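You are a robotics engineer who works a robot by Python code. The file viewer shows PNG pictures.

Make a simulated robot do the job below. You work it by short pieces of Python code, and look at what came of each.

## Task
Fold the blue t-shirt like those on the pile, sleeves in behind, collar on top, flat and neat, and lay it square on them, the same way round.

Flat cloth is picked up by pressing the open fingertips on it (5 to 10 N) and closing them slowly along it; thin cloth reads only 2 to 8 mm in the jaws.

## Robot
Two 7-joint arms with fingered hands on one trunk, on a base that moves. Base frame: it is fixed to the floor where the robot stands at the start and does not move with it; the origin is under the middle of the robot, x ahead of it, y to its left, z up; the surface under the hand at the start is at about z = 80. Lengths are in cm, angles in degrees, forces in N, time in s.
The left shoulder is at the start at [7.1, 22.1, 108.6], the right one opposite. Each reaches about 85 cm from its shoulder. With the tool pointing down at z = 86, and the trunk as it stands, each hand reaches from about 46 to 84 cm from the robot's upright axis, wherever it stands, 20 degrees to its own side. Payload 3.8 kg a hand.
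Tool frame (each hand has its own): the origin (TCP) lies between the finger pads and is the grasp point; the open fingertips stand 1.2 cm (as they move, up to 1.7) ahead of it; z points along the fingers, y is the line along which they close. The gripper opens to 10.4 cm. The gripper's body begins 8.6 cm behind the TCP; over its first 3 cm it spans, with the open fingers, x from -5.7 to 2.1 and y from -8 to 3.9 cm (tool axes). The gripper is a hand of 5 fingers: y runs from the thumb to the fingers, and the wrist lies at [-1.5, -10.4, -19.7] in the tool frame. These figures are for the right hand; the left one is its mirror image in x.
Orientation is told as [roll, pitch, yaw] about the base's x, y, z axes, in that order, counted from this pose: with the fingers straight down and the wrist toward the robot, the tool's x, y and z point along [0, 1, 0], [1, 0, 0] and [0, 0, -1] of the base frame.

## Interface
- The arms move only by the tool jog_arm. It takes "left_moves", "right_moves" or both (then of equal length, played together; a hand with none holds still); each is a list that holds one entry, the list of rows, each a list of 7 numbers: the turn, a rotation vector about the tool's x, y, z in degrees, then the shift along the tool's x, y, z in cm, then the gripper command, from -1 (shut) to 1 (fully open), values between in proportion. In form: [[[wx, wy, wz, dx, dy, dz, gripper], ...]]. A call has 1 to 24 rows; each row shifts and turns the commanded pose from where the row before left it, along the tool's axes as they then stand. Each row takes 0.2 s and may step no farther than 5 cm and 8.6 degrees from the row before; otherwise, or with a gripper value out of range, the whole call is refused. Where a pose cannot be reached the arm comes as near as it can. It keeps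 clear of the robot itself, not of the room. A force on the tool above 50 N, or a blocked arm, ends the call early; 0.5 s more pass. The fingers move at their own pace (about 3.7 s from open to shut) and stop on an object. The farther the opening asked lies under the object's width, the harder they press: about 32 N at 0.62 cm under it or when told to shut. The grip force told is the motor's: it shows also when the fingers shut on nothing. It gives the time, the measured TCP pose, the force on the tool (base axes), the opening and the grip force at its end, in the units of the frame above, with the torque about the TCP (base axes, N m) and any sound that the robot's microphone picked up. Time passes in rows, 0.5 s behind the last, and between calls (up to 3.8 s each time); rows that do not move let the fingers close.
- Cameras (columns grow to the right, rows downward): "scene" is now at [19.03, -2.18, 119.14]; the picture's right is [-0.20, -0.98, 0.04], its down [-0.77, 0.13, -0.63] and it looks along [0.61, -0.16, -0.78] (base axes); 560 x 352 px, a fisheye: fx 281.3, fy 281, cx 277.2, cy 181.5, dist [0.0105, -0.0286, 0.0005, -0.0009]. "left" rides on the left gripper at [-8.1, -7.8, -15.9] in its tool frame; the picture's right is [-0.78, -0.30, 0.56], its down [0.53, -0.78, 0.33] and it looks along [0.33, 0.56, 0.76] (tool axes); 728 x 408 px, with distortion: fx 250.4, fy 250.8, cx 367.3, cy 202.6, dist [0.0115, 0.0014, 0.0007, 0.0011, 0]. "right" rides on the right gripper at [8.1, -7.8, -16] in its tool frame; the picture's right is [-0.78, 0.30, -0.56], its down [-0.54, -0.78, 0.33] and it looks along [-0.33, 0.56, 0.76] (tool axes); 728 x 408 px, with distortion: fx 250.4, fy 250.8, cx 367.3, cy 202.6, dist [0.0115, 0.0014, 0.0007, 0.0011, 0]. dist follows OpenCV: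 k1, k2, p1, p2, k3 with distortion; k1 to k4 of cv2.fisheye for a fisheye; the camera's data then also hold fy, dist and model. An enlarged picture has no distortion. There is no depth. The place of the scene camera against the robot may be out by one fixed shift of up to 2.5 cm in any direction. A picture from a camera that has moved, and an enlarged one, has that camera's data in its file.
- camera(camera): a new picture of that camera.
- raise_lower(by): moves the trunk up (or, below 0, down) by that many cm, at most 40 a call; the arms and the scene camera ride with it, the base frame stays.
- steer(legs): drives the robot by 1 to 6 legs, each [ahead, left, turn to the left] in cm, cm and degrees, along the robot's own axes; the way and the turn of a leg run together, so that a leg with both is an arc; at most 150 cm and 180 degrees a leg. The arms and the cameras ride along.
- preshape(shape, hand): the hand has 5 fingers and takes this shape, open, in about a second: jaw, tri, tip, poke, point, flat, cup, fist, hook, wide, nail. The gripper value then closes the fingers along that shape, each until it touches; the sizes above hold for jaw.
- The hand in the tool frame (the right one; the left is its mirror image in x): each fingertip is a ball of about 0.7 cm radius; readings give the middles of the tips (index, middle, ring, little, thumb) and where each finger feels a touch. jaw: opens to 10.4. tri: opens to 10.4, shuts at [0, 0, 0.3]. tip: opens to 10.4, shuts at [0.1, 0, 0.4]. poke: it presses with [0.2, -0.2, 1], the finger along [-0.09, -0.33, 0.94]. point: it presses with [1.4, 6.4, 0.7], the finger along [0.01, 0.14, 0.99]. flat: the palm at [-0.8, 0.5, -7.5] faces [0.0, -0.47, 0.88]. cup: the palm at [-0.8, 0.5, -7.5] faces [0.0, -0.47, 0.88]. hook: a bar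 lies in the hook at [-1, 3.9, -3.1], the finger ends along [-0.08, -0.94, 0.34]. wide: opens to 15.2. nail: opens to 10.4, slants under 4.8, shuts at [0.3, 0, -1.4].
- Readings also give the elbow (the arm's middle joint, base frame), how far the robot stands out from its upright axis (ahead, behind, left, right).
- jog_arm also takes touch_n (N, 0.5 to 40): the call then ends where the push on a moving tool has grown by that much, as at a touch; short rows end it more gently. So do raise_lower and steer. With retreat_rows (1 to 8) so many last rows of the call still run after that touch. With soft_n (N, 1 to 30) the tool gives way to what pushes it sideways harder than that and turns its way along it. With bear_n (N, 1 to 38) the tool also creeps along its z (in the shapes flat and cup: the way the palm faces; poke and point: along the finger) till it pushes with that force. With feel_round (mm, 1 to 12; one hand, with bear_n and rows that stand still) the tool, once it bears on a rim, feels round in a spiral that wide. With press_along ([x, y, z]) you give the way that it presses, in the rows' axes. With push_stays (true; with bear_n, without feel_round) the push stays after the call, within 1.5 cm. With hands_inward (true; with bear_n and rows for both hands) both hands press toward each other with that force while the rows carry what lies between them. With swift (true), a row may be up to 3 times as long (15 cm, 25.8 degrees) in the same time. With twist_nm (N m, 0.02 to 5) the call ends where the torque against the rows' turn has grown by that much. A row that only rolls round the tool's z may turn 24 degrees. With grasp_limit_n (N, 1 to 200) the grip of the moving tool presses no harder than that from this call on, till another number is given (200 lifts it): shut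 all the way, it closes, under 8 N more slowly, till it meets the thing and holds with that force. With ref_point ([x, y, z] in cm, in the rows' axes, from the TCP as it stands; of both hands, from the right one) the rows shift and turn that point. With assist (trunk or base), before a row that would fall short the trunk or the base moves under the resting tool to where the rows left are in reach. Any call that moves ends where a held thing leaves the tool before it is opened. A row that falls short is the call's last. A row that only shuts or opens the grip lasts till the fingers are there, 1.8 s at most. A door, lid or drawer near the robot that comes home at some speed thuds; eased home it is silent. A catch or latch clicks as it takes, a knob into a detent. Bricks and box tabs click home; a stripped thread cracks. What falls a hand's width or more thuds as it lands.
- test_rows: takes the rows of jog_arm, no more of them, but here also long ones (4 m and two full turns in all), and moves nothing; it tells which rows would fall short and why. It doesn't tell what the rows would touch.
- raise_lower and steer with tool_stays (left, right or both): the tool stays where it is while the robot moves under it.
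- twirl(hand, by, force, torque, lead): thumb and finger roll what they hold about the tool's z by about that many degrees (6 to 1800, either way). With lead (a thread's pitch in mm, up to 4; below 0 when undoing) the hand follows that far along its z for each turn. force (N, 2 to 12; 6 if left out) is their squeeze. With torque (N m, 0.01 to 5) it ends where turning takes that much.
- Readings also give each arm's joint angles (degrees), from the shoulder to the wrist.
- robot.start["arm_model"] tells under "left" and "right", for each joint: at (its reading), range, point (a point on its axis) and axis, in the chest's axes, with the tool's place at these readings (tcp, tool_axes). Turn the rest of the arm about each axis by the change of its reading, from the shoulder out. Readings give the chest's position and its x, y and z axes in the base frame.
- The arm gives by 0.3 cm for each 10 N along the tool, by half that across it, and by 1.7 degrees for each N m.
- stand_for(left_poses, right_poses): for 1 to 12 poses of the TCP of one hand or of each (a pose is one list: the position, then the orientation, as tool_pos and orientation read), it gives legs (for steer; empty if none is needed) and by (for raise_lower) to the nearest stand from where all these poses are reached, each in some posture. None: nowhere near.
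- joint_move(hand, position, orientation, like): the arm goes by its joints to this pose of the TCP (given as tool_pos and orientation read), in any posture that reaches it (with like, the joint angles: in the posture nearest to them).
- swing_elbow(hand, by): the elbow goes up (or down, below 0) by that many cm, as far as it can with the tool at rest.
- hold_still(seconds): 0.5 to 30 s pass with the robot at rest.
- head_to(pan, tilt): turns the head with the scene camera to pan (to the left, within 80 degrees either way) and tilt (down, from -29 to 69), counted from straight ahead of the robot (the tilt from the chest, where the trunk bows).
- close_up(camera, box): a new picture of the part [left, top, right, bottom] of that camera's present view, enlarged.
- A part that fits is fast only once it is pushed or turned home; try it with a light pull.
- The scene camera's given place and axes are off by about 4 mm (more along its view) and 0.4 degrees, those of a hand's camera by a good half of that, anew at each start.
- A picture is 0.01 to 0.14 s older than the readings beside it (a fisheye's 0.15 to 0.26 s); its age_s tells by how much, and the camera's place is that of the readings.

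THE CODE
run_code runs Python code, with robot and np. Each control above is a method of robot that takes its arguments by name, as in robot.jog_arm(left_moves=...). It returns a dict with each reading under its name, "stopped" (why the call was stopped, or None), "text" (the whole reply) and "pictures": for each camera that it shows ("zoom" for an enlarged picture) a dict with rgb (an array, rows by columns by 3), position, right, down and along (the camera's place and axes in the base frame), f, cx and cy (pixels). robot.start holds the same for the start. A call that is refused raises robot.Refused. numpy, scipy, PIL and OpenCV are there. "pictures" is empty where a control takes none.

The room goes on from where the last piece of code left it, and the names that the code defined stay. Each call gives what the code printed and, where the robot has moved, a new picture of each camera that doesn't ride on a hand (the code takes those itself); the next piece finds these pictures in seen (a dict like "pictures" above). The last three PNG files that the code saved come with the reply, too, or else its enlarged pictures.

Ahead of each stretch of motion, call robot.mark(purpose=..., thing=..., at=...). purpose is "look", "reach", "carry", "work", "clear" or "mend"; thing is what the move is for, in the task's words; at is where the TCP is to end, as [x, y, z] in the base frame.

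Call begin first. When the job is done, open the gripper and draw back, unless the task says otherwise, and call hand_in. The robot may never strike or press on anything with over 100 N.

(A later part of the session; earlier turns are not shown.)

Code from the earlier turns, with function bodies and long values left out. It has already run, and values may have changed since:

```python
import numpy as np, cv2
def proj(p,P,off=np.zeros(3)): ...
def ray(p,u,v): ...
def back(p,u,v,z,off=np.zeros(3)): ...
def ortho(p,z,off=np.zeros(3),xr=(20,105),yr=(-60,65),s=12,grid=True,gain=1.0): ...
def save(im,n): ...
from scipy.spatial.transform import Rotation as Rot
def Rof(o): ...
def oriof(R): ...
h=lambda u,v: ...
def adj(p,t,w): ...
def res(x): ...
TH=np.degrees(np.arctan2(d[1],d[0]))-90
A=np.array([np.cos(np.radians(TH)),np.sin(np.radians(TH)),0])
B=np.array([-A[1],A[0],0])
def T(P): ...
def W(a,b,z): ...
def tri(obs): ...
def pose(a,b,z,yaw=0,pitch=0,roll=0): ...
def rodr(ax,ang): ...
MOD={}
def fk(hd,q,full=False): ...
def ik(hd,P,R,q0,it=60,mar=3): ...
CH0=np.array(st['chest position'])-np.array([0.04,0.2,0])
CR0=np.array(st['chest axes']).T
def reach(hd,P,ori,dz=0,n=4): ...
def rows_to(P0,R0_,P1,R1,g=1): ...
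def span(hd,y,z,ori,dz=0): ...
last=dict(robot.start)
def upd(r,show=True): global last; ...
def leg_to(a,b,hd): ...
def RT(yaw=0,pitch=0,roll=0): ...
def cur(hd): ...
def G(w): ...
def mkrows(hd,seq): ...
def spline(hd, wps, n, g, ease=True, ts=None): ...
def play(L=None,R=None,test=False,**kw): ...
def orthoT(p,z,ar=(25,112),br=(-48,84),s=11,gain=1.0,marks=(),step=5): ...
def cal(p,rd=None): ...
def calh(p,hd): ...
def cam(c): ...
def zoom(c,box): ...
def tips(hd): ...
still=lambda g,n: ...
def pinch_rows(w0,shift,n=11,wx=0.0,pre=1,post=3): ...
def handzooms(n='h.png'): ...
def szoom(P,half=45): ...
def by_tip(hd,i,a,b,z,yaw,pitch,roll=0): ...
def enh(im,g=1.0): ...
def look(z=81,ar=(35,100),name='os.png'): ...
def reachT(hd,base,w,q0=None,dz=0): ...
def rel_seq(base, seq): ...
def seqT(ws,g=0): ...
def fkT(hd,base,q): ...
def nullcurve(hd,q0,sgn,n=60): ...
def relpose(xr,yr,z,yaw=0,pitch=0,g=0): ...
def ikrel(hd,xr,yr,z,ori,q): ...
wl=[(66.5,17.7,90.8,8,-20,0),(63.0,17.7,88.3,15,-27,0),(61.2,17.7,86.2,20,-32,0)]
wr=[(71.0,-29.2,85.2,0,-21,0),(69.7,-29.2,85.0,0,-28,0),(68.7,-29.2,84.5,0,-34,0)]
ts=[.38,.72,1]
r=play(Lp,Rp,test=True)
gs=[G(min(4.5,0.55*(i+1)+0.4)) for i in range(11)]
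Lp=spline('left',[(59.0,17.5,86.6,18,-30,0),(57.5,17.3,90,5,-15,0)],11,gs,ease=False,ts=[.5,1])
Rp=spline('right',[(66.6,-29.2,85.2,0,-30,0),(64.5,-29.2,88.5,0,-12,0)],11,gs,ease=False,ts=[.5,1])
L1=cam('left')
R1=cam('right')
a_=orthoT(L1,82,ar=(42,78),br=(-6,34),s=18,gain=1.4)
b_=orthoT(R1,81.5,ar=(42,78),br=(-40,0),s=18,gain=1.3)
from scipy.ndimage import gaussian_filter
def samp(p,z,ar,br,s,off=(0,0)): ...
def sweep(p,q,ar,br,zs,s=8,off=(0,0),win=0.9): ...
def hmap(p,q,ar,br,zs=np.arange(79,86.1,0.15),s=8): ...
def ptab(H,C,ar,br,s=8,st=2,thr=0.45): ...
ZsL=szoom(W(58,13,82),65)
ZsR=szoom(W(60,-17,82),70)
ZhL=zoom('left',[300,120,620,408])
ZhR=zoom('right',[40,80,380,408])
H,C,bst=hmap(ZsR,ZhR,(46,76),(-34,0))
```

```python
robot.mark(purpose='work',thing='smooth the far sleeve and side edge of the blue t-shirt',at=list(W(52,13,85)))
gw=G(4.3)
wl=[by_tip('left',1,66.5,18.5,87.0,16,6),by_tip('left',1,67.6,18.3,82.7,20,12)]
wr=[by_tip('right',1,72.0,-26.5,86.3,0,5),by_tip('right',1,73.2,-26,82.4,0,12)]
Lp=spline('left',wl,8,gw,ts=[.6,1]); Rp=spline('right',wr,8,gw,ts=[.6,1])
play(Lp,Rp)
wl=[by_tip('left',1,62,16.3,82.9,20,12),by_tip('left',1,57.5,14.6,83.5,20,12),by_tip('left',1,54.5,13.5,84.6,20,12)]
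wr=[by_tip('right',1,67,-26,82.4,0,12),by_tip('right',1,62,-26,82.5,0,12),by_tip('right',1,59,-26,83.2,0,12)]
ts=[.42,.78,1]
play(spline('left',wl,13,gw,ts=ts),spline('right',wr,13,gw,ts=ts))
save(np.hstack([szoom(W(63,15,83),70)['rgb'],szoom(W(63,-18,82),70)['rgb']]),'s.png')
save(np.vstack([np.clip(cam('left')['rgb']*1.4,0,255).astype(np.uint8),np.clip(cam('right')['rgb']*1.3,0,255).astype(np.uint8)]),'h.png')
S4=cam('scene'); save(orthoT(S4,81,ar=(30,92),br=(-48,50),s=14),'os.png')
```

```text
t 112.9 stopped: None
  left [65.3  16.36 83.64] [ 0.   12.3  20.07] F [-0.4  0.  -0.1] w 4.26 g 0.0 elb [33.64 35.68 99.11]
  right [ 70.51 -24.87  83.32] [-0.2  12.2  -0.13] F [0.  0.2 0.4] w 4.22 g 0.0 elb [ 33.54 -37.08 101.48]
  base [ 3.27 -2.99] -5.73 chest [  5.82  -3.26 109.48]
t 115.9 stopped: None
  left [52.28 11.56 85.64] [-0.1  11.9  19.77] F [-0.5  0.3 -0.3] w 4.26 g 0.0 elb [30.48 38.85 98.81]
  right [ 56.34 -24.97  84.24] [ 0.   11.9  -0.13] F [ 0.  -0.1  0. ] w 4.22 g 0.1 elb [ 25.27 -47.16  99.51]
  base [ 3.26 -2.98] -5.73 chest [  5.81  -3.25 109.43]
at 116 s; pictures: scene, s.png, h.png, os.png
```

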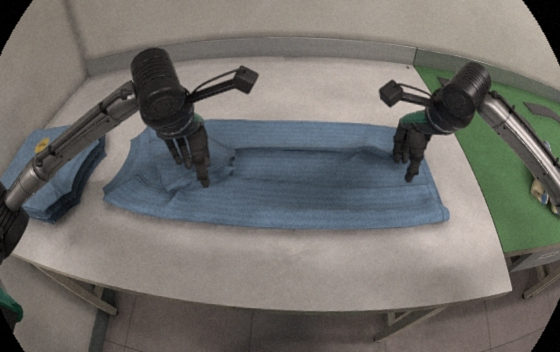

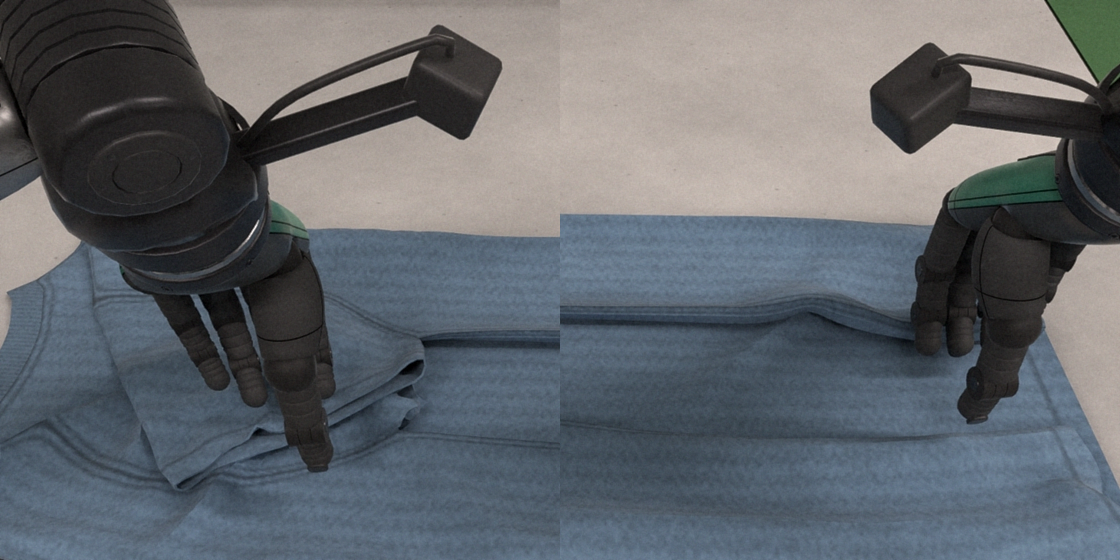

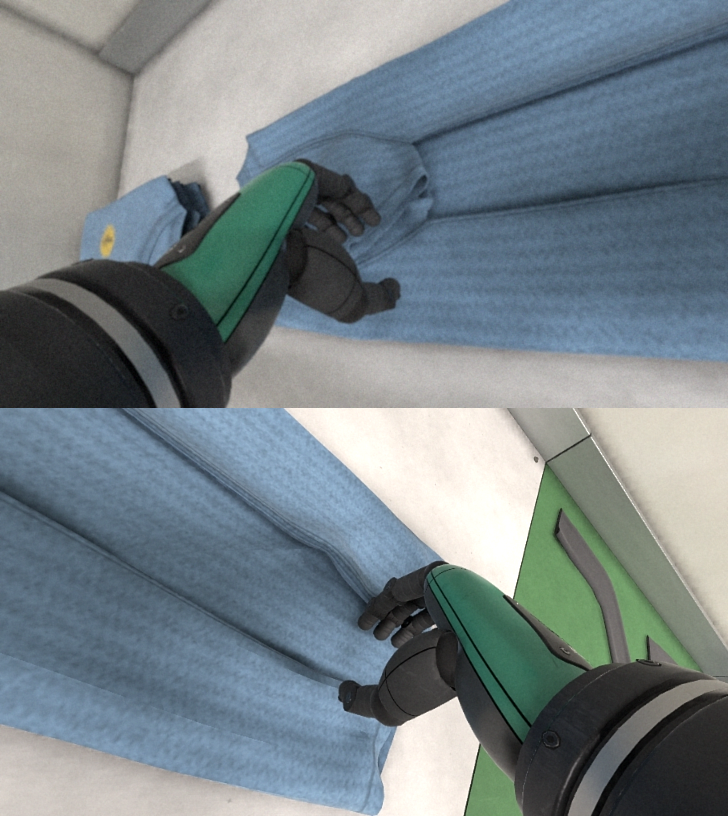

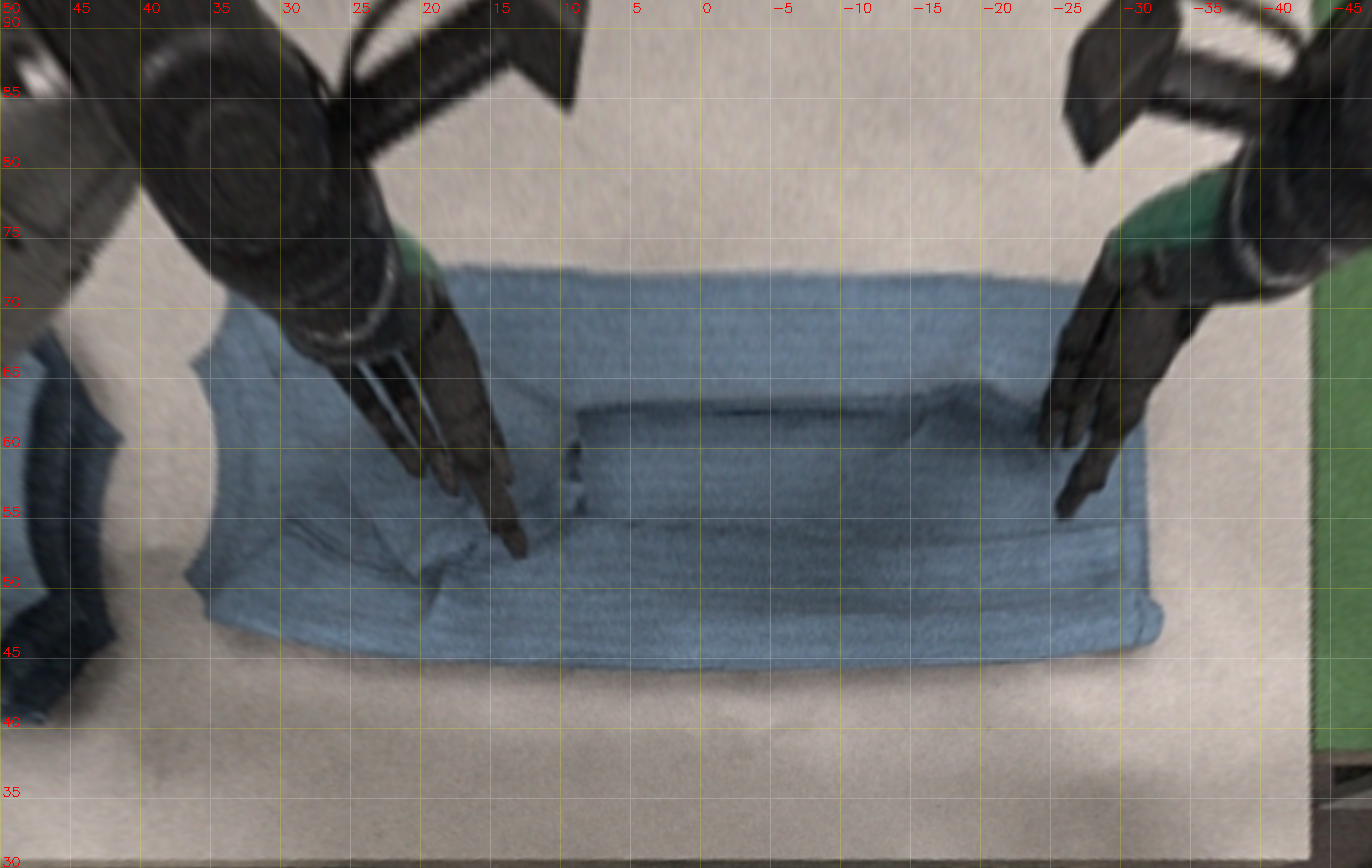

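```python
def segd(p1,q1,p2,q2):
    t=np.linspace(0,1,12)[:,None]; a=p1+t*(q1-p1); b=p2+t*(q2-p2); return np.linalg.norm(a[:,None]-b[None],axis=2).min()
def armT(hd,base,q,dz=0):
    Rb=Rot.from_euler('z',base[2]+TH,degrees=True).as_matrix(); p,R,pts,_=fk(hd,q,True)
    f=lambda v:T(W(base[0],base[1],0)+Rb@(CH0+[0,0,dz]+CR0@v))
    return f(pts[1]),f(pts[3]),f(pts[5]),f(p)
QN=np.array([75,45,-55,80,60,-60,10.])
def evalp(base,wl,wr,ql=QN,qr=QN,dz=0):
    ql,el,_=reachT('left',base,wl,ql,dz); qr,er,_=reachT('right',base,wr,qr,dz)
    a=armT('left',base,ql,dz); b=armT('right',base,qr,dz)
    d=min(segd(a[i],a[i+1],b[j],b[j+1]) for i in range(3) for j in range(3))
    mg=lambda hd,q:np.min(np.minimum(q-MOD[hd]['rng'][:,0],MOD[hd]['rng'][:,1]-q))
    return dict(e=(round(el,1),round(er,1)),d=round(d,1),m=(round(mg('left',ql)),round(mg('right',qr))),elbL=a[1].round(),ql=ql.round(),qr=qr.round())
print('hem start')
for base in [(3,-30,25),(3,-40,30),(0,-45,35),(5,-22,15),(6,-35,25),(0,-50,40)]:
    print(base,evalp(base,(48,-29.5,81.5,75,0,0),(69,-29.5,81.5,95,0,0)))
print('hem end')
for base in [(8,-10,45),(8,-5,40),(10,0,40),(10,-10,50),(10,5,35)]:
    print(base,evalp(base,(48,28,85,90,30,0),(69,28,85,90,30,0)))
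print('packet start')
for base in [(8,-10,45),(8,-20,45),(5,-10,30),(5,-25,45),(8,-5,30)]:
    print(base,evalp(base,(47,3,82,85,0,0),(70,3,82,90,0,0)))
print('pile end')
for base in [(12,32,60),(12,28,60),(12,30,50),(12,25,55),(13,35,65)]:
    print(base,evalp(base,(45,77,89,88,-20,0),(68,77,89,90,-20,0)))
```

```text
hem start
(3, -30, 25) {'e': (np.float64(1.4), np.float64(0.0)), 'd': np.float64(18.2), 'm': (3, 40), 'elbL': array([ 29.,  -8., 105.]), 'ql': array([  95.,  -20.,  -96.,   75.,   62., -112.,  141.]), 'qr': array([ 70.,  50., -51.,  72.,  98., -75., -58.])}
(3, -40, 30) {'e': (np.float64(0.0), np.float64(0.0)), 'd': np.float64(19.2), 'm': (4, 44), 'elbL': array([ 27., -11., 105.]), 'ql': array([  96.,  -12.,  -97.,   81.,   59., -111.,  135.]), 'qr': array([ 72.,  45., -53.,  71.,  93., -71., -51.])}
(0, -45, 35) {'e': (np.float64(0.0), np.float64(0.0)), 'd': np.float64(18.4), 'm': (4, 43), 'elbL': array([ 21., -16., 102.]), 'ql': array([  88.,  -14.,  -88.,   72.,   43., -111.,  119.]), 'qr': array([ 75.,  41., -52.,  60.,  92., -72., -53.])}
(5, -22, 15) {'e': (np.float64(2.2), np.float64(0.0)), 'd': np.float64(16.3), 'm': (3, 36), 'elbL': array([ 35.,  -5., 106.]), 'ql': array([  97.,  -20.,  -97.,   75.,   70., -112.,  153.]), 'qr': array([ 73.,  45., -53.,  70.,  98., -79., -65.])}
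(6, -35, 25) {'e': (np.float64(0.0), np.float64(0.0)), 'd': np.float64(19.5), 'm': (4, 44), 'elbL': array([ 32.,  -9., 107.]), 'ql': array([ 101.,  -13., -101.,   86.,   71., -111.,  148.]), 'qr': array([ 70.,  48., -53.,  79.,  95., -71., -50.])}
(0, -50, 40) {'e': (np.float64(0.0), np.float64(0.0)), 'd': np.float64(19.6), 'm': (4, 45), 'elbL': array([ 17., -20.,  98.]), 'ql': array([  80.,  -14.,  -79.,   71.,   28., -111.,  107.]), 'qr': array([ 75.,  43., -52.,  59.,  91., -70., -50.])}
hem end
(8, -10, 45) {'e': (np.float64(0.0), np.float64(1.8)), 'd': np.float64(19.1), 'm': (5, 18), 'elbL': array([15., 31., 98.]), 'ql': array([  78.,   10.,  -57.,   77.,   51., -110.,   97.]), 'qr': array([ 97.,   5., -68.,  20.,  71., -83., -32.])}
(8, -5, 40) {'e': (np.float64(0.0), np.float64(0.5)), 'd': np.float64(17.7), 'm': (3, 9), 'elbL': array([16., 38., 98.]), 'ql': array([  77.,   16.,  -60.,   88.,   56., -112.,  109.]), 'qr': array([ 99.,  -2., -67.,  11.,  71., -84., -38.])}
(10, 0, 40) {'e': (np.float64(0.0), np.float64(0.0)), 'd': np.float64(21.0), 'm': (3, 24), 'elbL': array([18., 43., 98.]), 'ql': array([  78.,   16.,  -66.,   96.,   61., -112.,  119.]), 'qr': array([ 90.,  21., -67.,  53.,  72., -91., -21.])}
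(10, -10, 50) {'e': (np.float64(0.0), np.float64(0.0)), 'd': np.float64(20.3), 'm': (5, 26), 'elbL': array([15., 31., 98.]), 'ql': array([  78.,    6.,  -58.,   76.,   50., -110.,   95.]), 'qr': array([ 95.,  13., -66.,  28.,  70., -88., -27.])}
(10, 5, 35) {'e': (np.float64(0.0), np.float64(0.0)), 'd': np.float64(21.0), 'm': (4, 23), 'elbL': array([21., 48., 99.]), 'ql': array([  80.,   19.,  -69.,  103.,   66., -111.,  130.]), 'qr': array([ 89.,  23., -67.,  60.,  73., -92., -21.])}
packet start
(8, -10, 45) {'e': (np.float64(0.6), np.float64(0.0)), 'd': np.float64(20.7), 'm': (3, 46), 'elbL': array([ 25.,  20., 106.]), 'ql': array([  97.,  -20.,  -98.,   84.,   64., -112.,  141.]), 'qr': array([ 56.,  77., -48.,  98., 100., -56., -34.])}
(8, -20, 45) {'e': (np.float64(0.0), np.float64(0.0)), 'd': np.float64(23.0), 'm': (4, 54), 'elbL': array([ 22.,  16., 105.]), 'ql': array([  96.,   -6.,  -96.,   90.,   57., -111.,  132.]), 'qr': array([ 66.,  58., -52.,  87.,  87., -61., -26.])}
(5, -10, 30) {'e': (np.float64(0.0), np.float64(0.0)), 'd': np.float64(20.0), 'm': (4, 47), 'elbL': array([ 28.,  21., 108.]), 'ql': array([ 102.,   -8., -101.,   87.,   72., -111.,  148.]), 'qr': array([ 72.,  44., -54.,  74.,  89., -68., -41.])}
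(5, -25, 45) {'e': (np.float64(0.0), np.float64(0.0)), 'd': np.float64(22.7), 'm': (4, 51), 'elbL': array([ 18.,  12., 102.]), 'ql': array([  89.,   -4.,  -88.,   82.,   44., -111.,  119.]), 'qr': array([ 73.,  45., -53.,  70.,  84., -64., -32.])}
(8, -5, 30) {'e': (np.float64(0.0), np.float64(0.0)), 'd': np.float64(20.7), 'm': (3, 49), 'elbL': array([ 32.,  22., 109.]), 'ql': array([ 104.,  -15., -102.,   88.,   78., -112.,  156.]), 'qr': array([ 66.,  56., -52.,  88.,  93., -66., -39.])}
pile end
(12, 32, 60) {'e': (np.float64(0.0), np.float64(0.0)), 'd': np.float64(23.0), 'm': (3, 55), 'elbL': array([ 13.,  73., 104.]), 'ql': array([  93.,    2.,  -89.,   90.,   26., -112.,  104.]), 'qr': array([ 65.,  57., -47.,  89.,  79., -43., -10.])}
(12, 28, 60) {'e': (np.float64(0.0), np.float64(0.0)), 'd': np.float64(23.0), 'm': (4, 64), 'elbL': array([12., 67., 97.]), 'ql': array([  77.,    2.,  -71.,   87.,    3., -111.,   85.]), 'qr': array([ 70.,  49., -49.,  80.,  77., -45., -12.])}
(12, 30, 50) {'e': (np.float64(0.0), np.float64(0.0)), 'd': np.float64(23.0), 'm': (3, 58), 'elbL': array([ 14.,  75., 107.]), 'ql': array([  99.,   18.,  -94.,   99.,   34., -112.,  111.]), 'qr': array([ 75.,  35., -52.,  73.,  76., -47., -17.])}
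(12, 25, 55) {'e': (np.float64(0.0), np.float64(0.0)), 'd': np.float64(23.0), 'm': (5, 56), 'elbL': array([11., 67., 97.]), 'ql': array([  77.,   10.,  -68.,   90.,    4., -110.,   85.]), 'qr': array([ 76.,  33., -51.,  66.,  76., -46., -18.])}
(13, 35, 65) {'e': (np.float64(0.0), np.float64(0.0)), 'd': np.float64(23.0), 'm': (3, 43), 'elbL': array([ 13.,  74., 105.]), 'ql': array([  96.,   -5.,  -93.,   90.,   31., -112.,  108.]), 'qr': array([ 57.,  74., -45., 101.,  84., -36.,  -6.])}
at 116 s; pictures: none, as the robot has not moved
```

```python
CHs,CRs=CH0.copy(),CR0.copy()
def pathcheck(base,path,dz=0,up=False,ql=QN,qr=QN,verbose=True):
    global CH0,CR0
    if up: CH0=np.array([0.0,-0.2,CHs[2]]); CR0=np.eye(3)
    out=[]
    for wl,wr in path:
        r=evalp(base,wl,wr,ql,qr,dz); ql,qr=r['ql'],r['qr']
        out.append('%s/%s m%d/%d d%d eb%d'%(r['e'][0],r['e'][1],r['m'][0],r['m'][1],r['d'],r['elbL'][1]))
    CH0,CR0=CHs.copy(),CRs.copy()
    if verbose: print(base,dz,up,' | '.join(out))
    return ql,qr
def Sp(b,z,p): return ((69,b,z,-90,-p,0),(48,b,z,90,p,0))
print('hem fold, first half')
for dz,up in [(0,False),(10,False),(10,True)]:
    for base in [(8,-16,0),(6,-14,-10),(8,-10,-10)]:
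        pathcheck(base,[Sp(-29.5,81.5,0),Sp(-20,95,5),Sp(-8,105,10),Sp(2,108,15)],dz,up)
print('second half')
for dz,up in [(0,False),(10,False),(10,True)]:
    for base in [(8,14,0),(6,16,-10),(8,20,-10)]:
        pathcheck(base,[Sp(2,108,15),Sp(14,101,25),Sp(28,85,35)],dz,up)
def Tp(b,z,p,yl=85,a0=58.5): return ((a0-11.3,b,z,yl,p,0),(a0+11.3,b,z,90,p,0))
print('packet lift')
for dz,up in [(0,False),(15,False),(15,True),(25,True)]:
    for base in [(8,-15,45),(10,-15,55)]:
        pathcheck(base,[Tp(3,82,0),Tp(15,100,0),Tp(28,113,-10),Tp(38,119,-15)],dz,up)
print('packet lay')
for dz,up in [(0,False),(15,False),(15,True),(25,True)]:
    for base in [(12,25,55),(12,20,50)]:
        pathcheck(base,[Tp(42,122,-15,a0=56.4),Tp(55,113,-10,a0=56.4),Tp(68,100,-10,a0=56.4),Tp(77,88,-22,a0=56.4)],dz,up)
```

```text
hem fold, first half
(8, -16, 0) 0 False 0.0/0.0 m14/22 d21 eb-1 | 0.0/0.0 m33/24 d21 eb9 | 0.0/0.0 m21/21 d21 eb15 | 0.0/0.0 m12/15 d17 eb19
(6, -14, -10) 0 False 0.0/0.0 m28/36 d21 eb1 | 0.0/0.0 m34/28 d21 eb11 | 0.0/0.0 m22/22 d21 eb17 | 0.0/0.0 m14/4 d18 eb21
(8, -10, -10) 0 False 0.0/0.0 m23/32 d21 eb3 | 0.0/0.0 m36/28 d21 eb13 | 0.0/0.0 m25/21 d21 eb20 | 0.0/0.0 m18/13 d21 eb25
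(8, -16, 0) 10 False 0.7/0.0 m5/29 d20 eb-6 | 0.0/0.0 m35/23 d21 eb9 | 0.0/0.0 m28/26 d21 eb17 | 0.0/0.0 m20/18 d19 eb21
(6, -14, -10) 10 False 0.0/0.0 m19/43 d21 eb-3 | 0.0/0.0 m42/36 d21 eb11 | 0.0/0.0 m31/27 d21 eb19 | 0.0/0.0 m23/7 d20 eb23
(8, -10, -10) 10 False 0.0/0.0 m15/39 d21 eb-1 | 0.0/0.0 m44/30 d21 eb14 | 0.0/0.0 m34/26 d21 eb22 | 0.0/0.0 m28/16 d21 eb27
(8, -16, 0) 10 True 3.1/0.0 m10/37 d18 eb-3 | 0.0/0.0 m28/30 d21 eb6 | 0.0/0.0 m28/29 d21 eb15 | 0.0/0.0 m19/18 d17 eb18
(6, -14, -10) 10 True 2.2/0.0 m18/50 d19 eb-3 | 0.0/0.0 m41/39 d21 eb9 | 0.0/0.0 m31/30 d21 eb17 | 0.0/0.0 m23/7 d19 eb21
(8, -10, -10) 10 True 2.2/0.0 m14/48 d19 eb-1 | 0.0/0.0 m39/37 d21 eb11 | 0.0/0.0 m35/29 d21 eb21 | 0.0/0.0 m28/16 d21 eb26
second half
(8, 14, 0) 0 False 0.0/0.0 m20/7 d21 eb32 | 0.0/0.0 m35/11 d21 eb44 | 0.0/0.0 m29/15 d19 eb49
(6, 16, -10) 0 False 0.0/0.0 m33/7 d21 eb34 | 0.0/0.0 m37/12 d21 eb45 | 0.0/0.0 m33/4 d20 eb51
(8, 20, -10) 0 False 0.0/0.0 m29/6 d21 eb36 | 0.0/0.0 m40/11 d21 eb48 | 0.0/0.0 m39/14 d21 eb55
(8, 14, 0) 10 False 0.0/0.0 m25/18 d21 eb35 | 0.0/0.0 m40/18 d21 eb44 | 0.0/0.0 m28/15 d15 eb45
(6, 16, -10) 10 False 0.0/0.0 m37/16 d21 eb36 | 0.0/0.0 m43/19 d21 eb46 | 0.0/0.0 m32/3 d18 eb48
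(8, 20, -10) 10 False 0.0/0.0 m34/16 d21 eb39 | 0.0/0.0 m47/19 d21 eb49 | 0.0/0.0 m39/14 d21 eb53
(8, 14, 0) 10 True 0.0/0.0 m17/20 d21 eb30 | 0.0/0.0 m39/21 d21 eb42 | 1.6/0.0 m3/13 d11 eb40
(6, 16, -10) 10 True 0.0/0.0 m31/19 d21 eb33 | 0.0/0.0 m42/22 d21 eb44 | 0.3/0.6 m9/3 d13 eb42
(8, 20, -10) 10 True 0.0/0.0 m28/18 d21 eb36 | 0.0/0.0 m47/21 d21 eb48 | 0.0/0.0 m36/12 d19 eb50
packet lift
(8, -15, 45) 0 False 0.0/0.0 m3/50 d22 eb18 | 0.0/0.0 m3/32 d22 eb24 | 0.0/0.1 m6/9 d19 eb24 | 0.0/5.6 m14/4 d20 eb24
(10, -15, 55) 0 False 0.7/0.0 m3/38 d20 eb17 | 0.0/0.0 m4/31 d22 eb22 | 0.0/0.0 m7/30 d22 eb22 | 0.0/2.1 m16/18 d21 eb21
(8, -15, 45) 15 False 0.0/0.0 m4/64 d22 eb10 | 0.0/0.0 m3/49 d22 eb25 | 0.0/0.0 m6/46 d22 eb29 | 0.0/2.6 m13/18 d21 eb29
(10, -15, 55) 15 False 0.3/0.0 m3/51 d22 eb10 | 0.0/0.0 m3/52 d22 eb23 | 0.0/0.0 m6/47 d22 eb26 | 0.0/0.0 m14/36 d22 eb27
(8, -15, 45) 15 True 0.0/0.0 m7/68 d21 eb9 | 0.0/0.0 m3/52 d22 eb22 | 0.0/0.0 m6/23 d20 eb26 | 0.0/4.9 m14/18 d19 eb27
(10, -15, 55) 15 True 0.5/0.0 m3/59 d22 eb9 | 0.0/0.0 m3/55 d22 eb19 | 0.0/0.0 m7/50 d22 eb23 | 0.0/0.8 m16/9 d20 eb24
(8, -15, 45) 25 True 0.6/0.0 m3/46 d21 eb6 | 0.0/0.0 m7/56 d22 eb18 | 0.0/0.0 m5/26 d20 eb24 | 0.0/4.4 m12/3 d18 eb27
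(10, -15, 55) 25 True 1.9/0.0 m3/56 d23 eb6 | 0.0/0.0 m9/67 d22 eb15 | 0.0/0.0 m7/59 d22 eb21 | 0.0/0.1 m16/9 d20 eb23
packet lay
(12, 25, 55) 0 False 1.8/0.0 m3/18 d22 eb46 | 0.0/0.0 m12/28 d22 eb55 | 0.0/0.0 m28/45 d22 eb62 | 0.0/0.0 m15/57 d22 eb64
(12, 20, 50) 0 False 0.5/0.0 m3/21 d22 eb44 | 0.0/0.0 m14/31 d22 eb53 | 0.0/0.0 m25/48 d22 eb60 | 0.0/0.0 m10/34 d22 eb61
(12, 25, 55) 15 False 0.5/0.0 m3/30 d18 eb50 | 0.0/0.0 m17/39 d22 eb59 | 0.0/0.0 m23/59 d22 eb64 | 0.0/0.0 m6/47 d22 eb64
(12, 20, 50) 15 False 0.0/0.0 m3/37 d22 eb49 | 0.0/0.0 m17/47 d22 eb58 | 0.0/0.0 m22/50 d22 eb63 | 0.0/1.5 m8/7 d21 eb62
(12, 25, 55) 15 True 0.3/0.0 m3/35 d20 eb49 | 0.0/0.0 m17/46 d22 eb58 | 0.0/0.0 m23/62 d22 eb62 | 0.0/0.0 m9/25 d22 eb62
(12, 20, 50) 15 True 0.0/0.0 m3/43 d22 eb48 | 0.0/0.0 m18/49 d22 eb57 | 0.0/0.0 m24/43 d22 eb61 | 0.0/5.0 m11/18 d18 eb60
(12, 25, 55) 25 True 1.3/0.0 m3/29 d16 eb53 | 0.0/0.0 m15/45 d22 eb59 | 0.0/0.0 m20/60 d22 eb62 | 0.0/3.8 m6/3 d19 eb58
(12, 20, 50) 25 True 0.0/0.0 m3/37 d21 eb51 | 0.0/0.0 m20/59 d22 eb58 | 0.0/0.0 m20/28 d22 eb60 | 0.0/9.3 m9/3 d15 eb56
at 116 s; pictures: none, as the robot has not moved
```

```python
robot.mark(purpose='work',thing='even out the near shoulder of the blue t-shirt',at=list(W(43,28,82.3)))
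wl=[by_tip('left',1,53.5,20,86.8,10,11),by_tip('left',1,52.3,28.8,84.6,3,10),by_tip('left',1,52,29.2,81.6,3,10)]
wr=[(55,-24,88,15,8,0),(52,-22,90,45,3,0)]
Lp=spline('left',wl,10,gw,ts=[.38,.76,1]); Rp=spline('right',wr,10,gw)
wl2=[by_tip('left',1,48.5,29.7,81.55,4,10),by_tip('left',1,45.8,30.0,81.55,5,10)]
r=play(Lp+seqT(wl2,gw),Rp+[Rp[-1]]*2,test=True)
if 'every row is in reach' in r['text']:
    play(Lp,Rp)
    play(spline('left',wl2,9,gw),None)
    L1=cam('left'); Zs=szoom(W(55,26,81),65)
    save(np.hstack([orthoT(L1,81,ar=(38,78),br=(5,45),s=18,gain=1.4),orthoT(Zs,81,ar=(38,78),br=(5,45),s=18,gain=1.3)]),'o.png'); save(Zs['rgb'],'s.png')
```

```text
every row is in reach
left fingertips at the last pose, as now bent (base frame): [[52.4, 12.6, 81.6], [52.8, 14.2, 81.6], [53.3, 15.8, 82.0], [54.0, 17.2, 83.2], [47.0, 14.4, 82.7]]
right fingertips at the last pose, as now bent (base frame): [[44.8, -35.3, 89.4], [45.5, -36.8, 89.4], [46.4, -38.3, 89.8], [47.3, -39.5, 91.0], [39.9, -38.4, 89.8]]
t 118.4 stopped: None
  left [49.3  27.93 82.48] [-0.1  10.1   2.97] F [-0.5  0.3  0.2] w 4.22 g 0.1 elb [ 15.8   47.38 110.59]
  right [ 52.   -21.98  89.97] [ 0.1   3.   44.97] F [0.2 0.2 0.2] w 4.22 g 0.1 elb [ 22.08 -50.   101.08]
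  base [ 3.26 -2.98] -5.73 chest [  5.83  -3.23 109.41]
t 120.5 stopped: None
  left [43.02 28.59 82.64] [-0.1   9.8   4.97] F [-0.4  0.  -0.4] w 4.26 g 0.0 elb [ 10.58  46.72 115.8 ]
  right [ 52.   -22.    89.99] [ 0.1   3.   44.97] F [0.2 0.2 0.3] w 4.22 g 0.0 elb [ 22.08 -50.   101.08]
  base [ 3.26 -2.98] -5.73 chest [  5.83  -3.24 109.4 ]
at 121 s; pictures: scene, o.png, s.png
```

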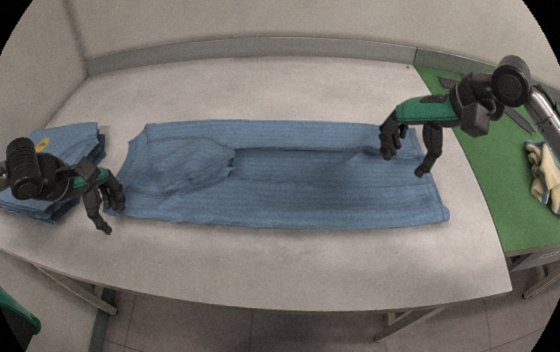

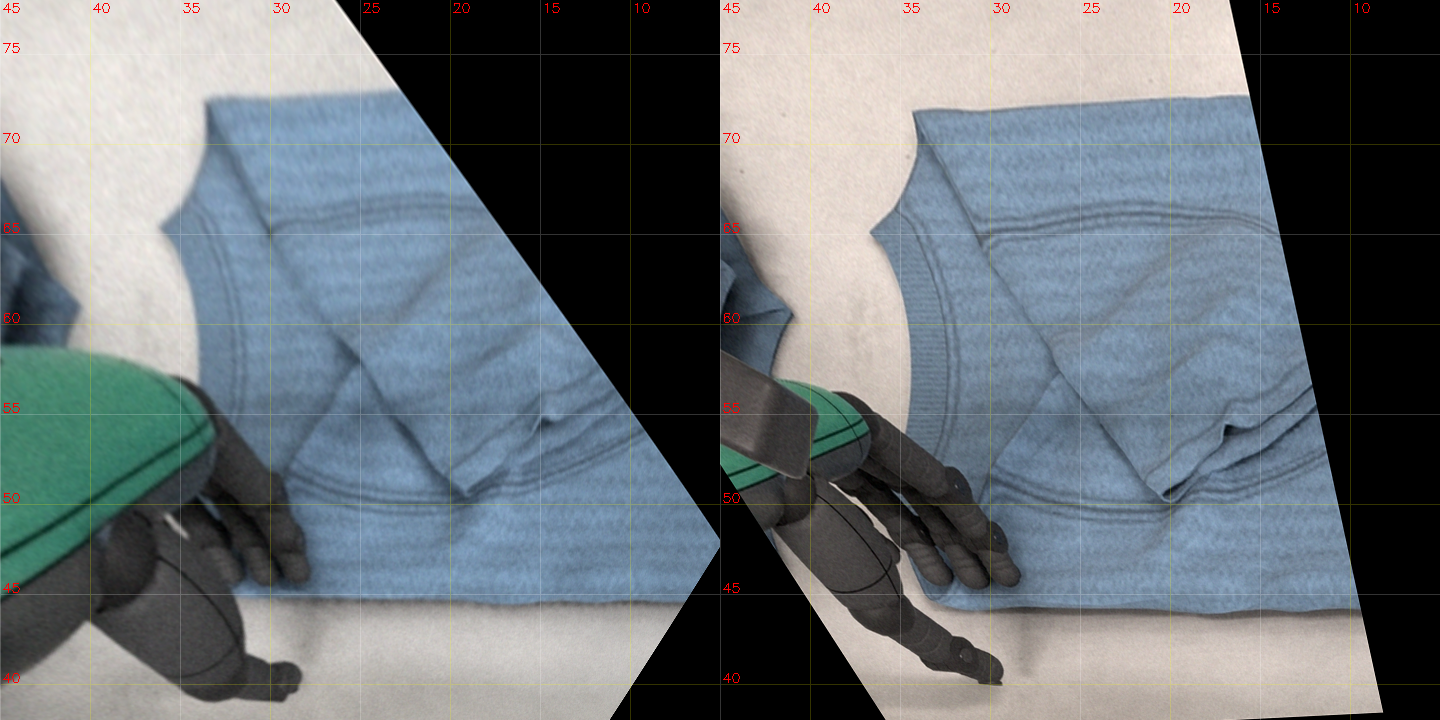

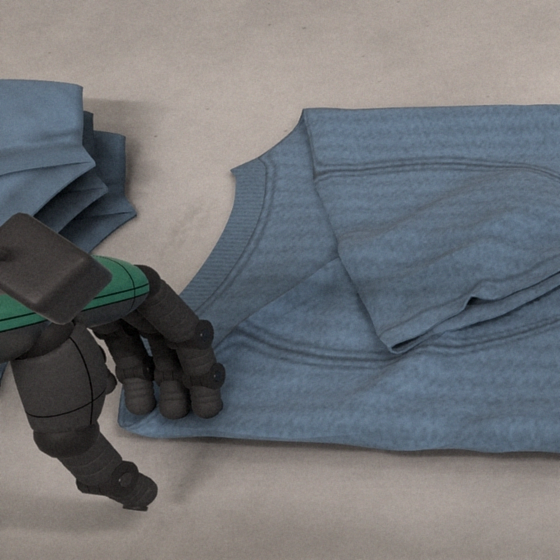

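```python
print(last['left_joint angles'],last['right_joint angles'])
robot.mark(purpose='reach',thing='hem of the blue t-shirt',at=list(W(69,-29,86)))
gh=G(4.8)
Lp=spline('left',[(43.4,28.4,85.5,4,9,0),(52,17,91,-25,4,0),(63,-6,92,-75,0,0)],19,gh); Rp=spline('right',[(46,-19.5,90,88,0,0)],19,gh)
r=play(Lp,Rp,test=True)
if 'every row is in reach' in r['text']:
    play(Lp,Rp)
    r=upd(robot.steer(legs=[leg_to(7,-13,-8)]))
    print(last['left_joint angles'],last['right_joint angles'])
    S4=cam('scene'); save(orthoT(S4,81,ar=(30,92),br=(-48,50),s=14),'os.png')
    L1=cam('left');R1=cam('right')
    save(np.vstack([np.clip(L1['rgb']*1.4,0,255).astype(np.uint8),np.clip(R1['rgb']*1.3,0,255).astype(np.uint8)]),'h.png')
    save(np.hstack([orthoT(L1,81,ar=(38,78),br=(-42,-2),s=18,gain=1.4),orthoT(R1,81,ar=(38,78),br=(-42,-2),s=18,gain=1.3)]),'o.png')
```

```text
[53.6, 111.3, -57.8, 140.2, 65.1, -51.1, 57.1] [73.2, 55.4, -53.2, 113.1, 79.5, -73.2, 0.2]
every row is in reach
left fingertips at the last pose, as now bent (base frame): [[57.3, -28.2, 91.4], [59.0, -28.3, 91.4], [60.7, -28.4, 91.8], [62.2, -28.7, 93.0], [58.2, -22.5, 91.5]]
right fingertips at the last pose, as now bent (base frame): [[38.0, -29.9, 89.6], [39.6, -30.6, 89.6], [41.2, -31.1, 90.0], [42.7, -31.4, 91.2], [36.6, -35.6, 89.7]]
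t 124.8 stopped: None
  left [63.07 -6.   91.83] [  0.     0.4  -75.03] F [-0.3 -0.2 -0.1] w 4.65 g 0.0 elb [ 39.24  25.43 100.22]
  right [ 46.02 -19.49  89.97] [ 0.2   0.   88.17] F [ 0.  -0.1  0.5] w 4.69 g 0.1 elb [ 22.45 -49.49 100.12]
  base [ 3.27 -2.99] -5.73 chest [  5.89  -3.26 109.36]
t 126.6 stopped: None
  left [ 66.59 -18.65  91.82] [  0.     0.3  -77.33] F [-0.3  0.3 -0.1] w 4.65 g 0.1 elb [ 44.06  13.63 100.2 ]
  right [ 48.97 -31.39  90.02] [ 0.2   0.   85.77] F [ 0.2 -0.1  0.3] w 4.69 g 0.0 elb [ 24.27 -60.46 100.09]
  base [  6.44 -13.08] -7.93 chest [  9.51 -13.51 109.36]
[80.9, 24.0, -51.3, 78.3, 78.9, -79.7, -25.4] [70.8, 53.6, -50.7, 111.3, 102.7, -81.0, -42.5]
at 127 s; pictures: scene, os.png, h.png, o.png
```

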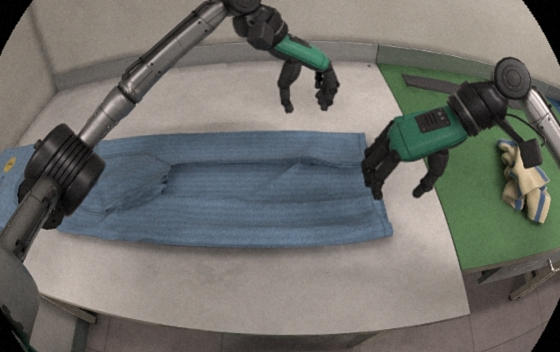

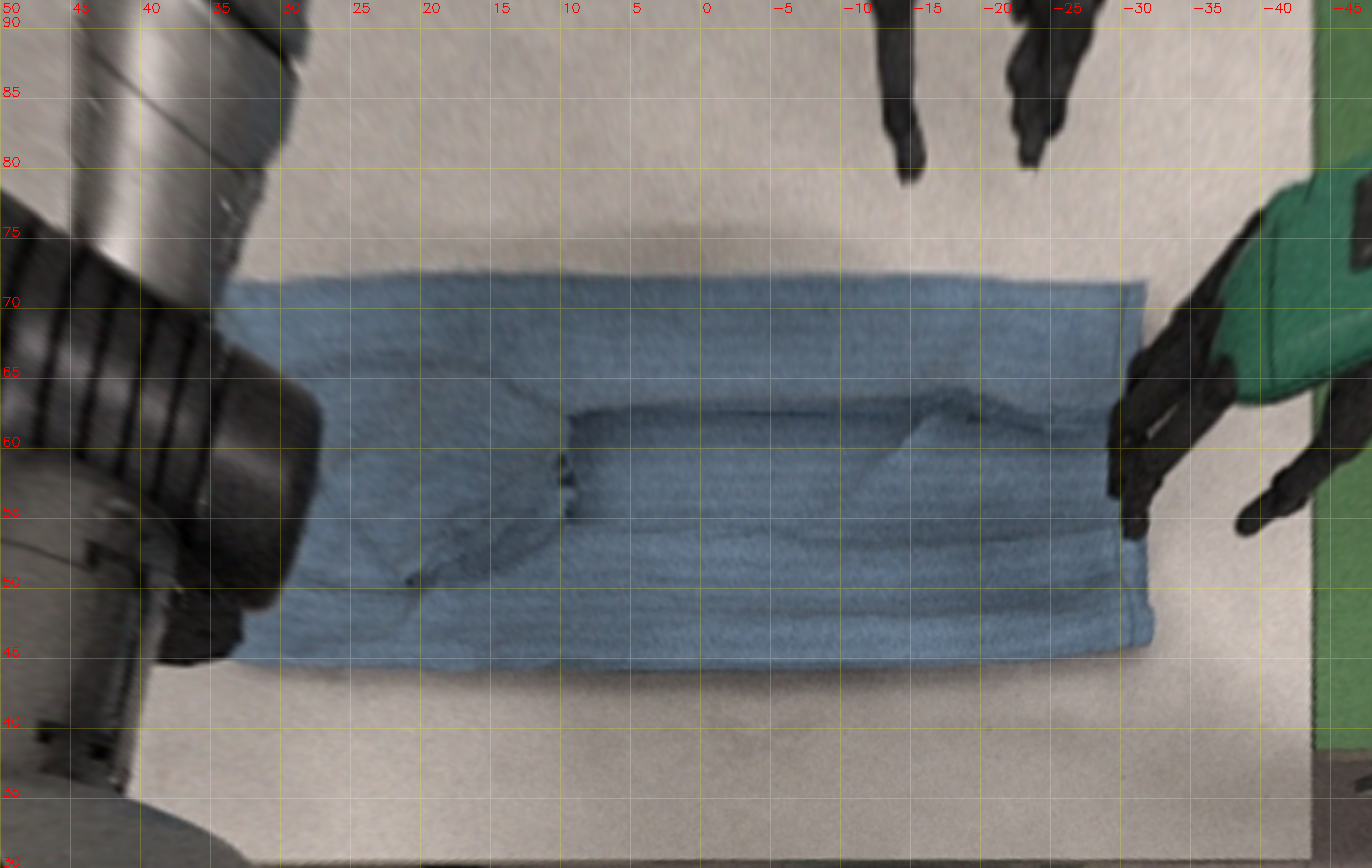

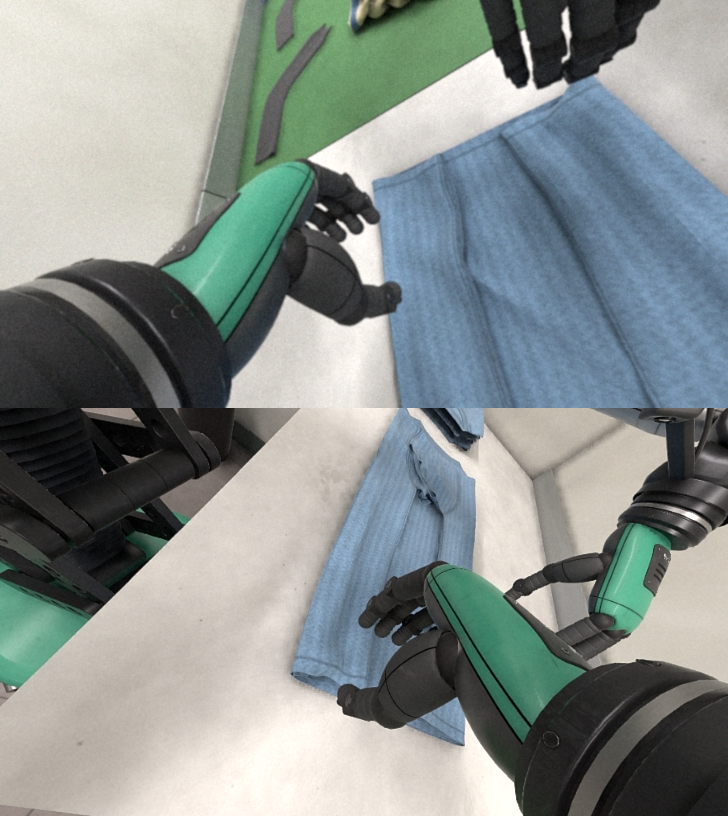

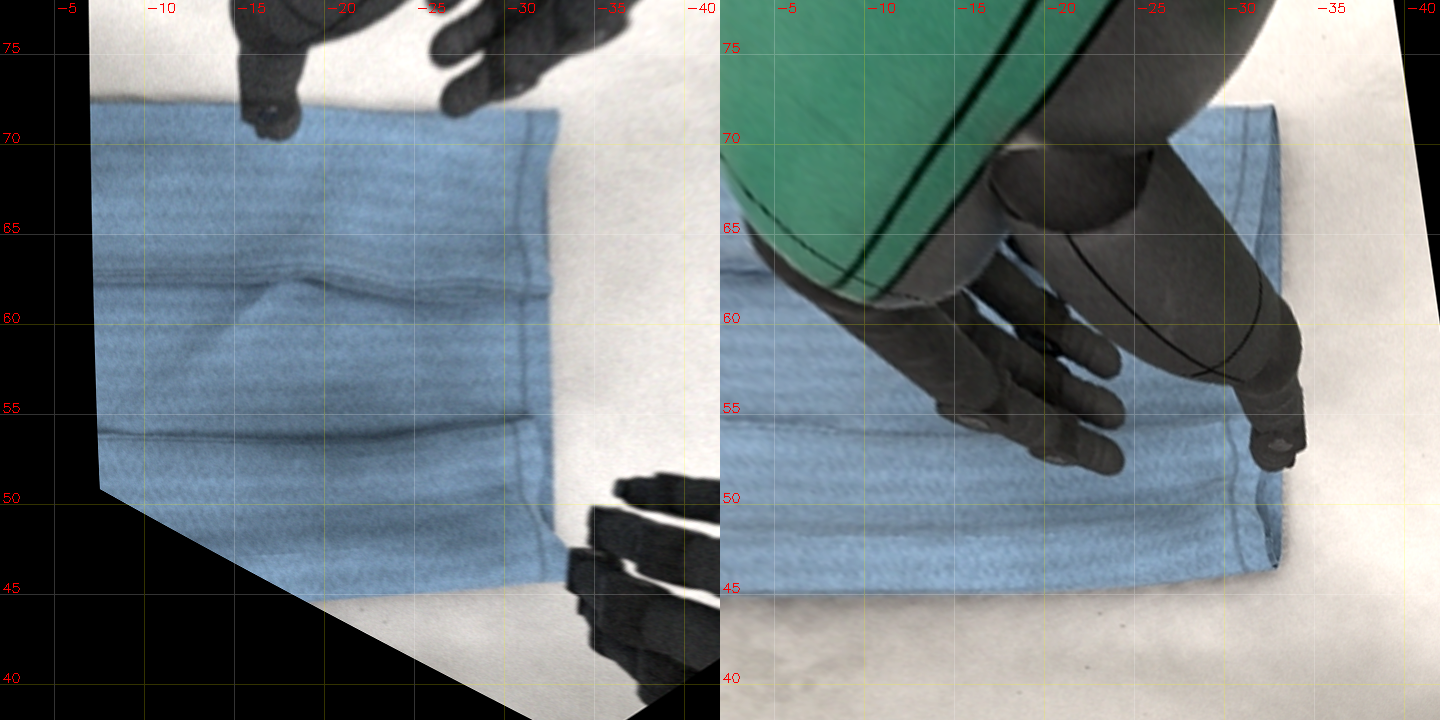

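```python
gh=G(5.4)
Lp=spline('left',[(68.8,-29.2,86,-89,1,0),(69,-30.3,82.3,-90,1.5,0)],10,gh); Rp=spline('right',[(48.4,-30.4,86,89,-4,0),(48.4,-30.3,82.5,90,-4.5,0)],10,gh)
r=play(Lp,Rp,test=True)
if 'every row is in reach' in r['text']:
    play(Lp,Rp)
    r=upd(robot.jog_arm(left_moves=[still(gh,6)],right_moves=[still(gh,6)],bear_n=7))
    def cop(hd):
        P,R=cur(hd); F=R.T@np.array(last[hd+'_wrist_force']); Tq=R.T@np.array(last[hd+'_ft_torque']); return 'y',round(Tq[0]/F[2]*100,2),'x',round(-Tq[1]/F[2]*100,2)
    print(cop('left'),cop('right')); print(tips('left')); print(tips('right'))
    handzooms(); save(np.hstack([szoom(cur('left')[0],35)['rgb'],szoom(cur('right')[0],35)['rgb']]),'s.png')
```

```text
every row is in reach
left fingertips at the last pose, as now bent (base frame): [[54.6, -53.0, 81.8], [56.2, -53.6, 81.8], [57.8, -54.1, 82.2], [59.1, -54.8, 83.4], [57.1, -47.3, 82.1]]
right fingertips at the last pose, as now bent (base frame): [[36.9, -40.9, 82.2], [38.5, -41.3, 82.3], [40.2, -41.8, 82.7], [41.5, -42.2, 83.9], [35.5, -47.0, 81.9]]
t 129.0 stopped: None
  left [ 68.95 -30.32  82.27] [  0.     1.4  -89.93] F [-0.6  0.5  0.3] w 5.31 g 0.0 elb [ 43.98  -0.82 102.71]
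  right [ 48.39 -30.38  82.36] [-0.1  -4.6  90.17] F [0.4 0.1 0.5] w 5.31 g 0.1 elb [ 22.48 -60.08  97.19]
  base [  6.44 -13.07] -7.93 chest [  9.49 -13.6  109.45]
t 130.4 stopped: None
  left [ 68.89 -30.33  81.49] [  0.2    1.6  -89.93] F [ 0.2 -0.1  6.7] w 5.35 g 0.0 elb [ 43.72  -1.11 102.4 ]
  right [ 48.39 -30.23  81.59] [-0.2  -4.3  89.97] F [ 0.3 -0.5  6.9] w 5.35 g 0.1 elb [ 22.44 -59.99  96.91]
  base [  6.44 -13.07] -7.93 chest [  9.38 -13.54 109.44]
('y', np.float64(-2.36), 'x', np.float64(0.95)) ('y', np.float64(-3.34), 'x', np.float64(0.45))
[[ 68.37 -33.72  80.96]
 [ 70.01 -33.73  80.96]
 [ 71.69 -33.75  81.4 ]
 [ 73.21 -33.98  82.57]
 [ 68.91 -26.84  81.32]]
[[ 47.75 -26.83  81.43]
 [ 49.47 -26.86  81.53]
 [ 51.16 -26.78  81.88]
 [ 52.56 -26.71  83.1 ]
 [ 48.54 -33.69  81.  ]]
at 130 s; pictures: scene, h.png, s.png
```

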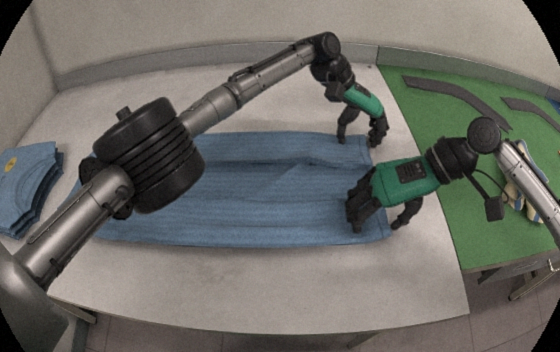

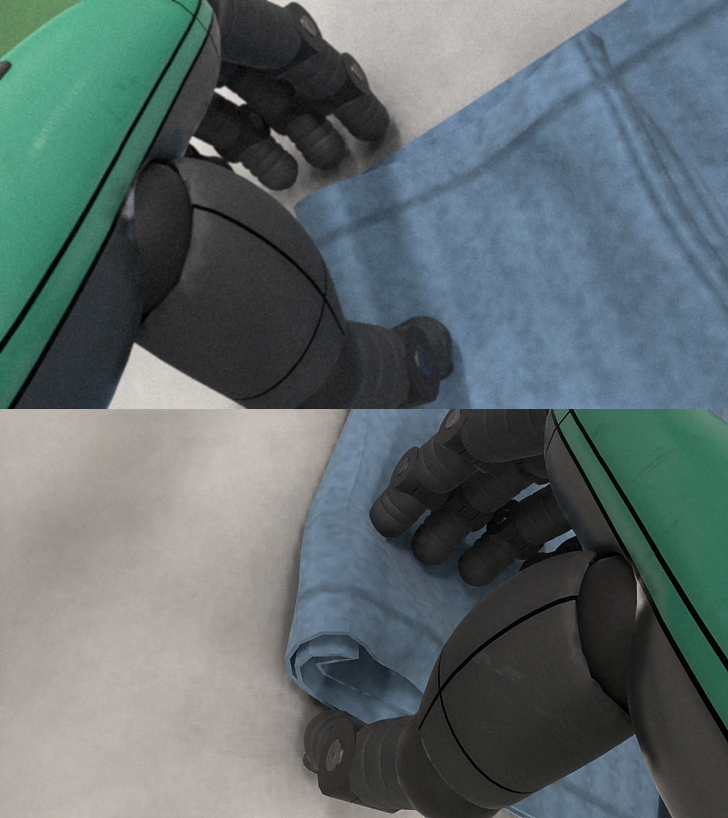

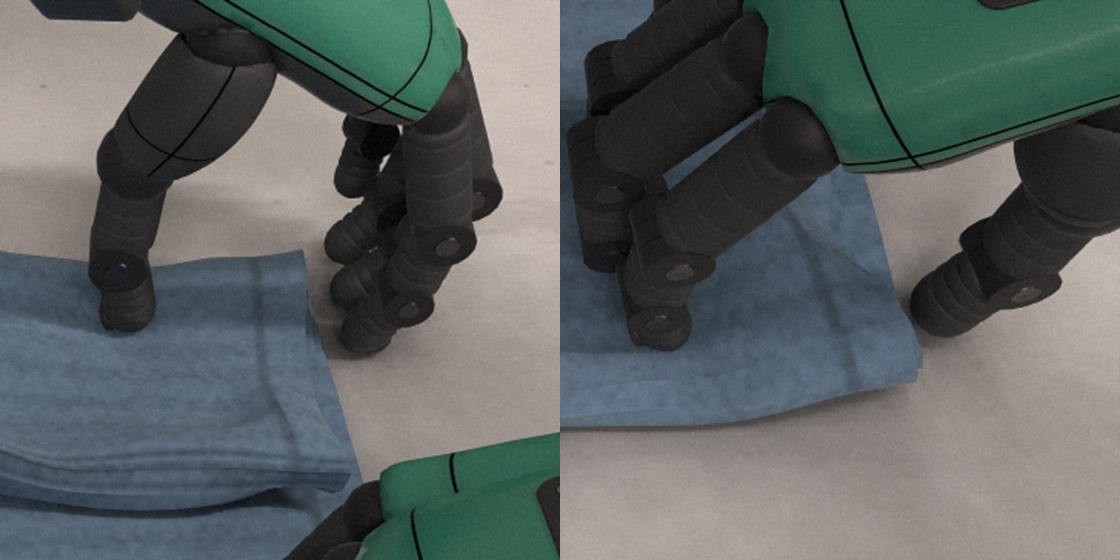

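```python
robot.mark(purpose='work',thing='pinch the hem of the blue t-shirt',at=list(W(69,-28,81.5)))
r=upd(robot.jog_arm(left_moves=[pinch_rows(5.4,-2.3,n=13,wx=0.2,pre=2,post=3)],right_moves=[pinch_rows(5.4,2.3,n=13,wx=1.2,pre=2,post=3)],bear_n=7))
handzooms(); save(np.hstack([szoom(cur('left')[0],35)['rgb'],szoom(cur('right')[0],35)['rgb']]),'s.png')
S4=cam('scene'); save(orthoT(S4,81,ar=(30,92),br=(-48,50),s=14),'os.png')
```

```text
t 134.4 stopped: None
  left [ 68.9  -28.07  81.42] [  0.3    1.3  -89.93] F [-1.1  0.1  6.8] w 1.06 g 32.3 elb [ 44.28   2.03 101.22]
  right [ 48.45 -27.88  81.54] [-0.3  -3.7  89.97] F [ 0.8 -1.6  6.9] w 1.32 g 31.9 elb [ 23.67 -58.96  96.3 ]
  base [  6.44 -13.06] -7.93 chest [  9.38 -13.54 109.43]
at 134 s; pictures: scene, h.png, s.png, os.png
```

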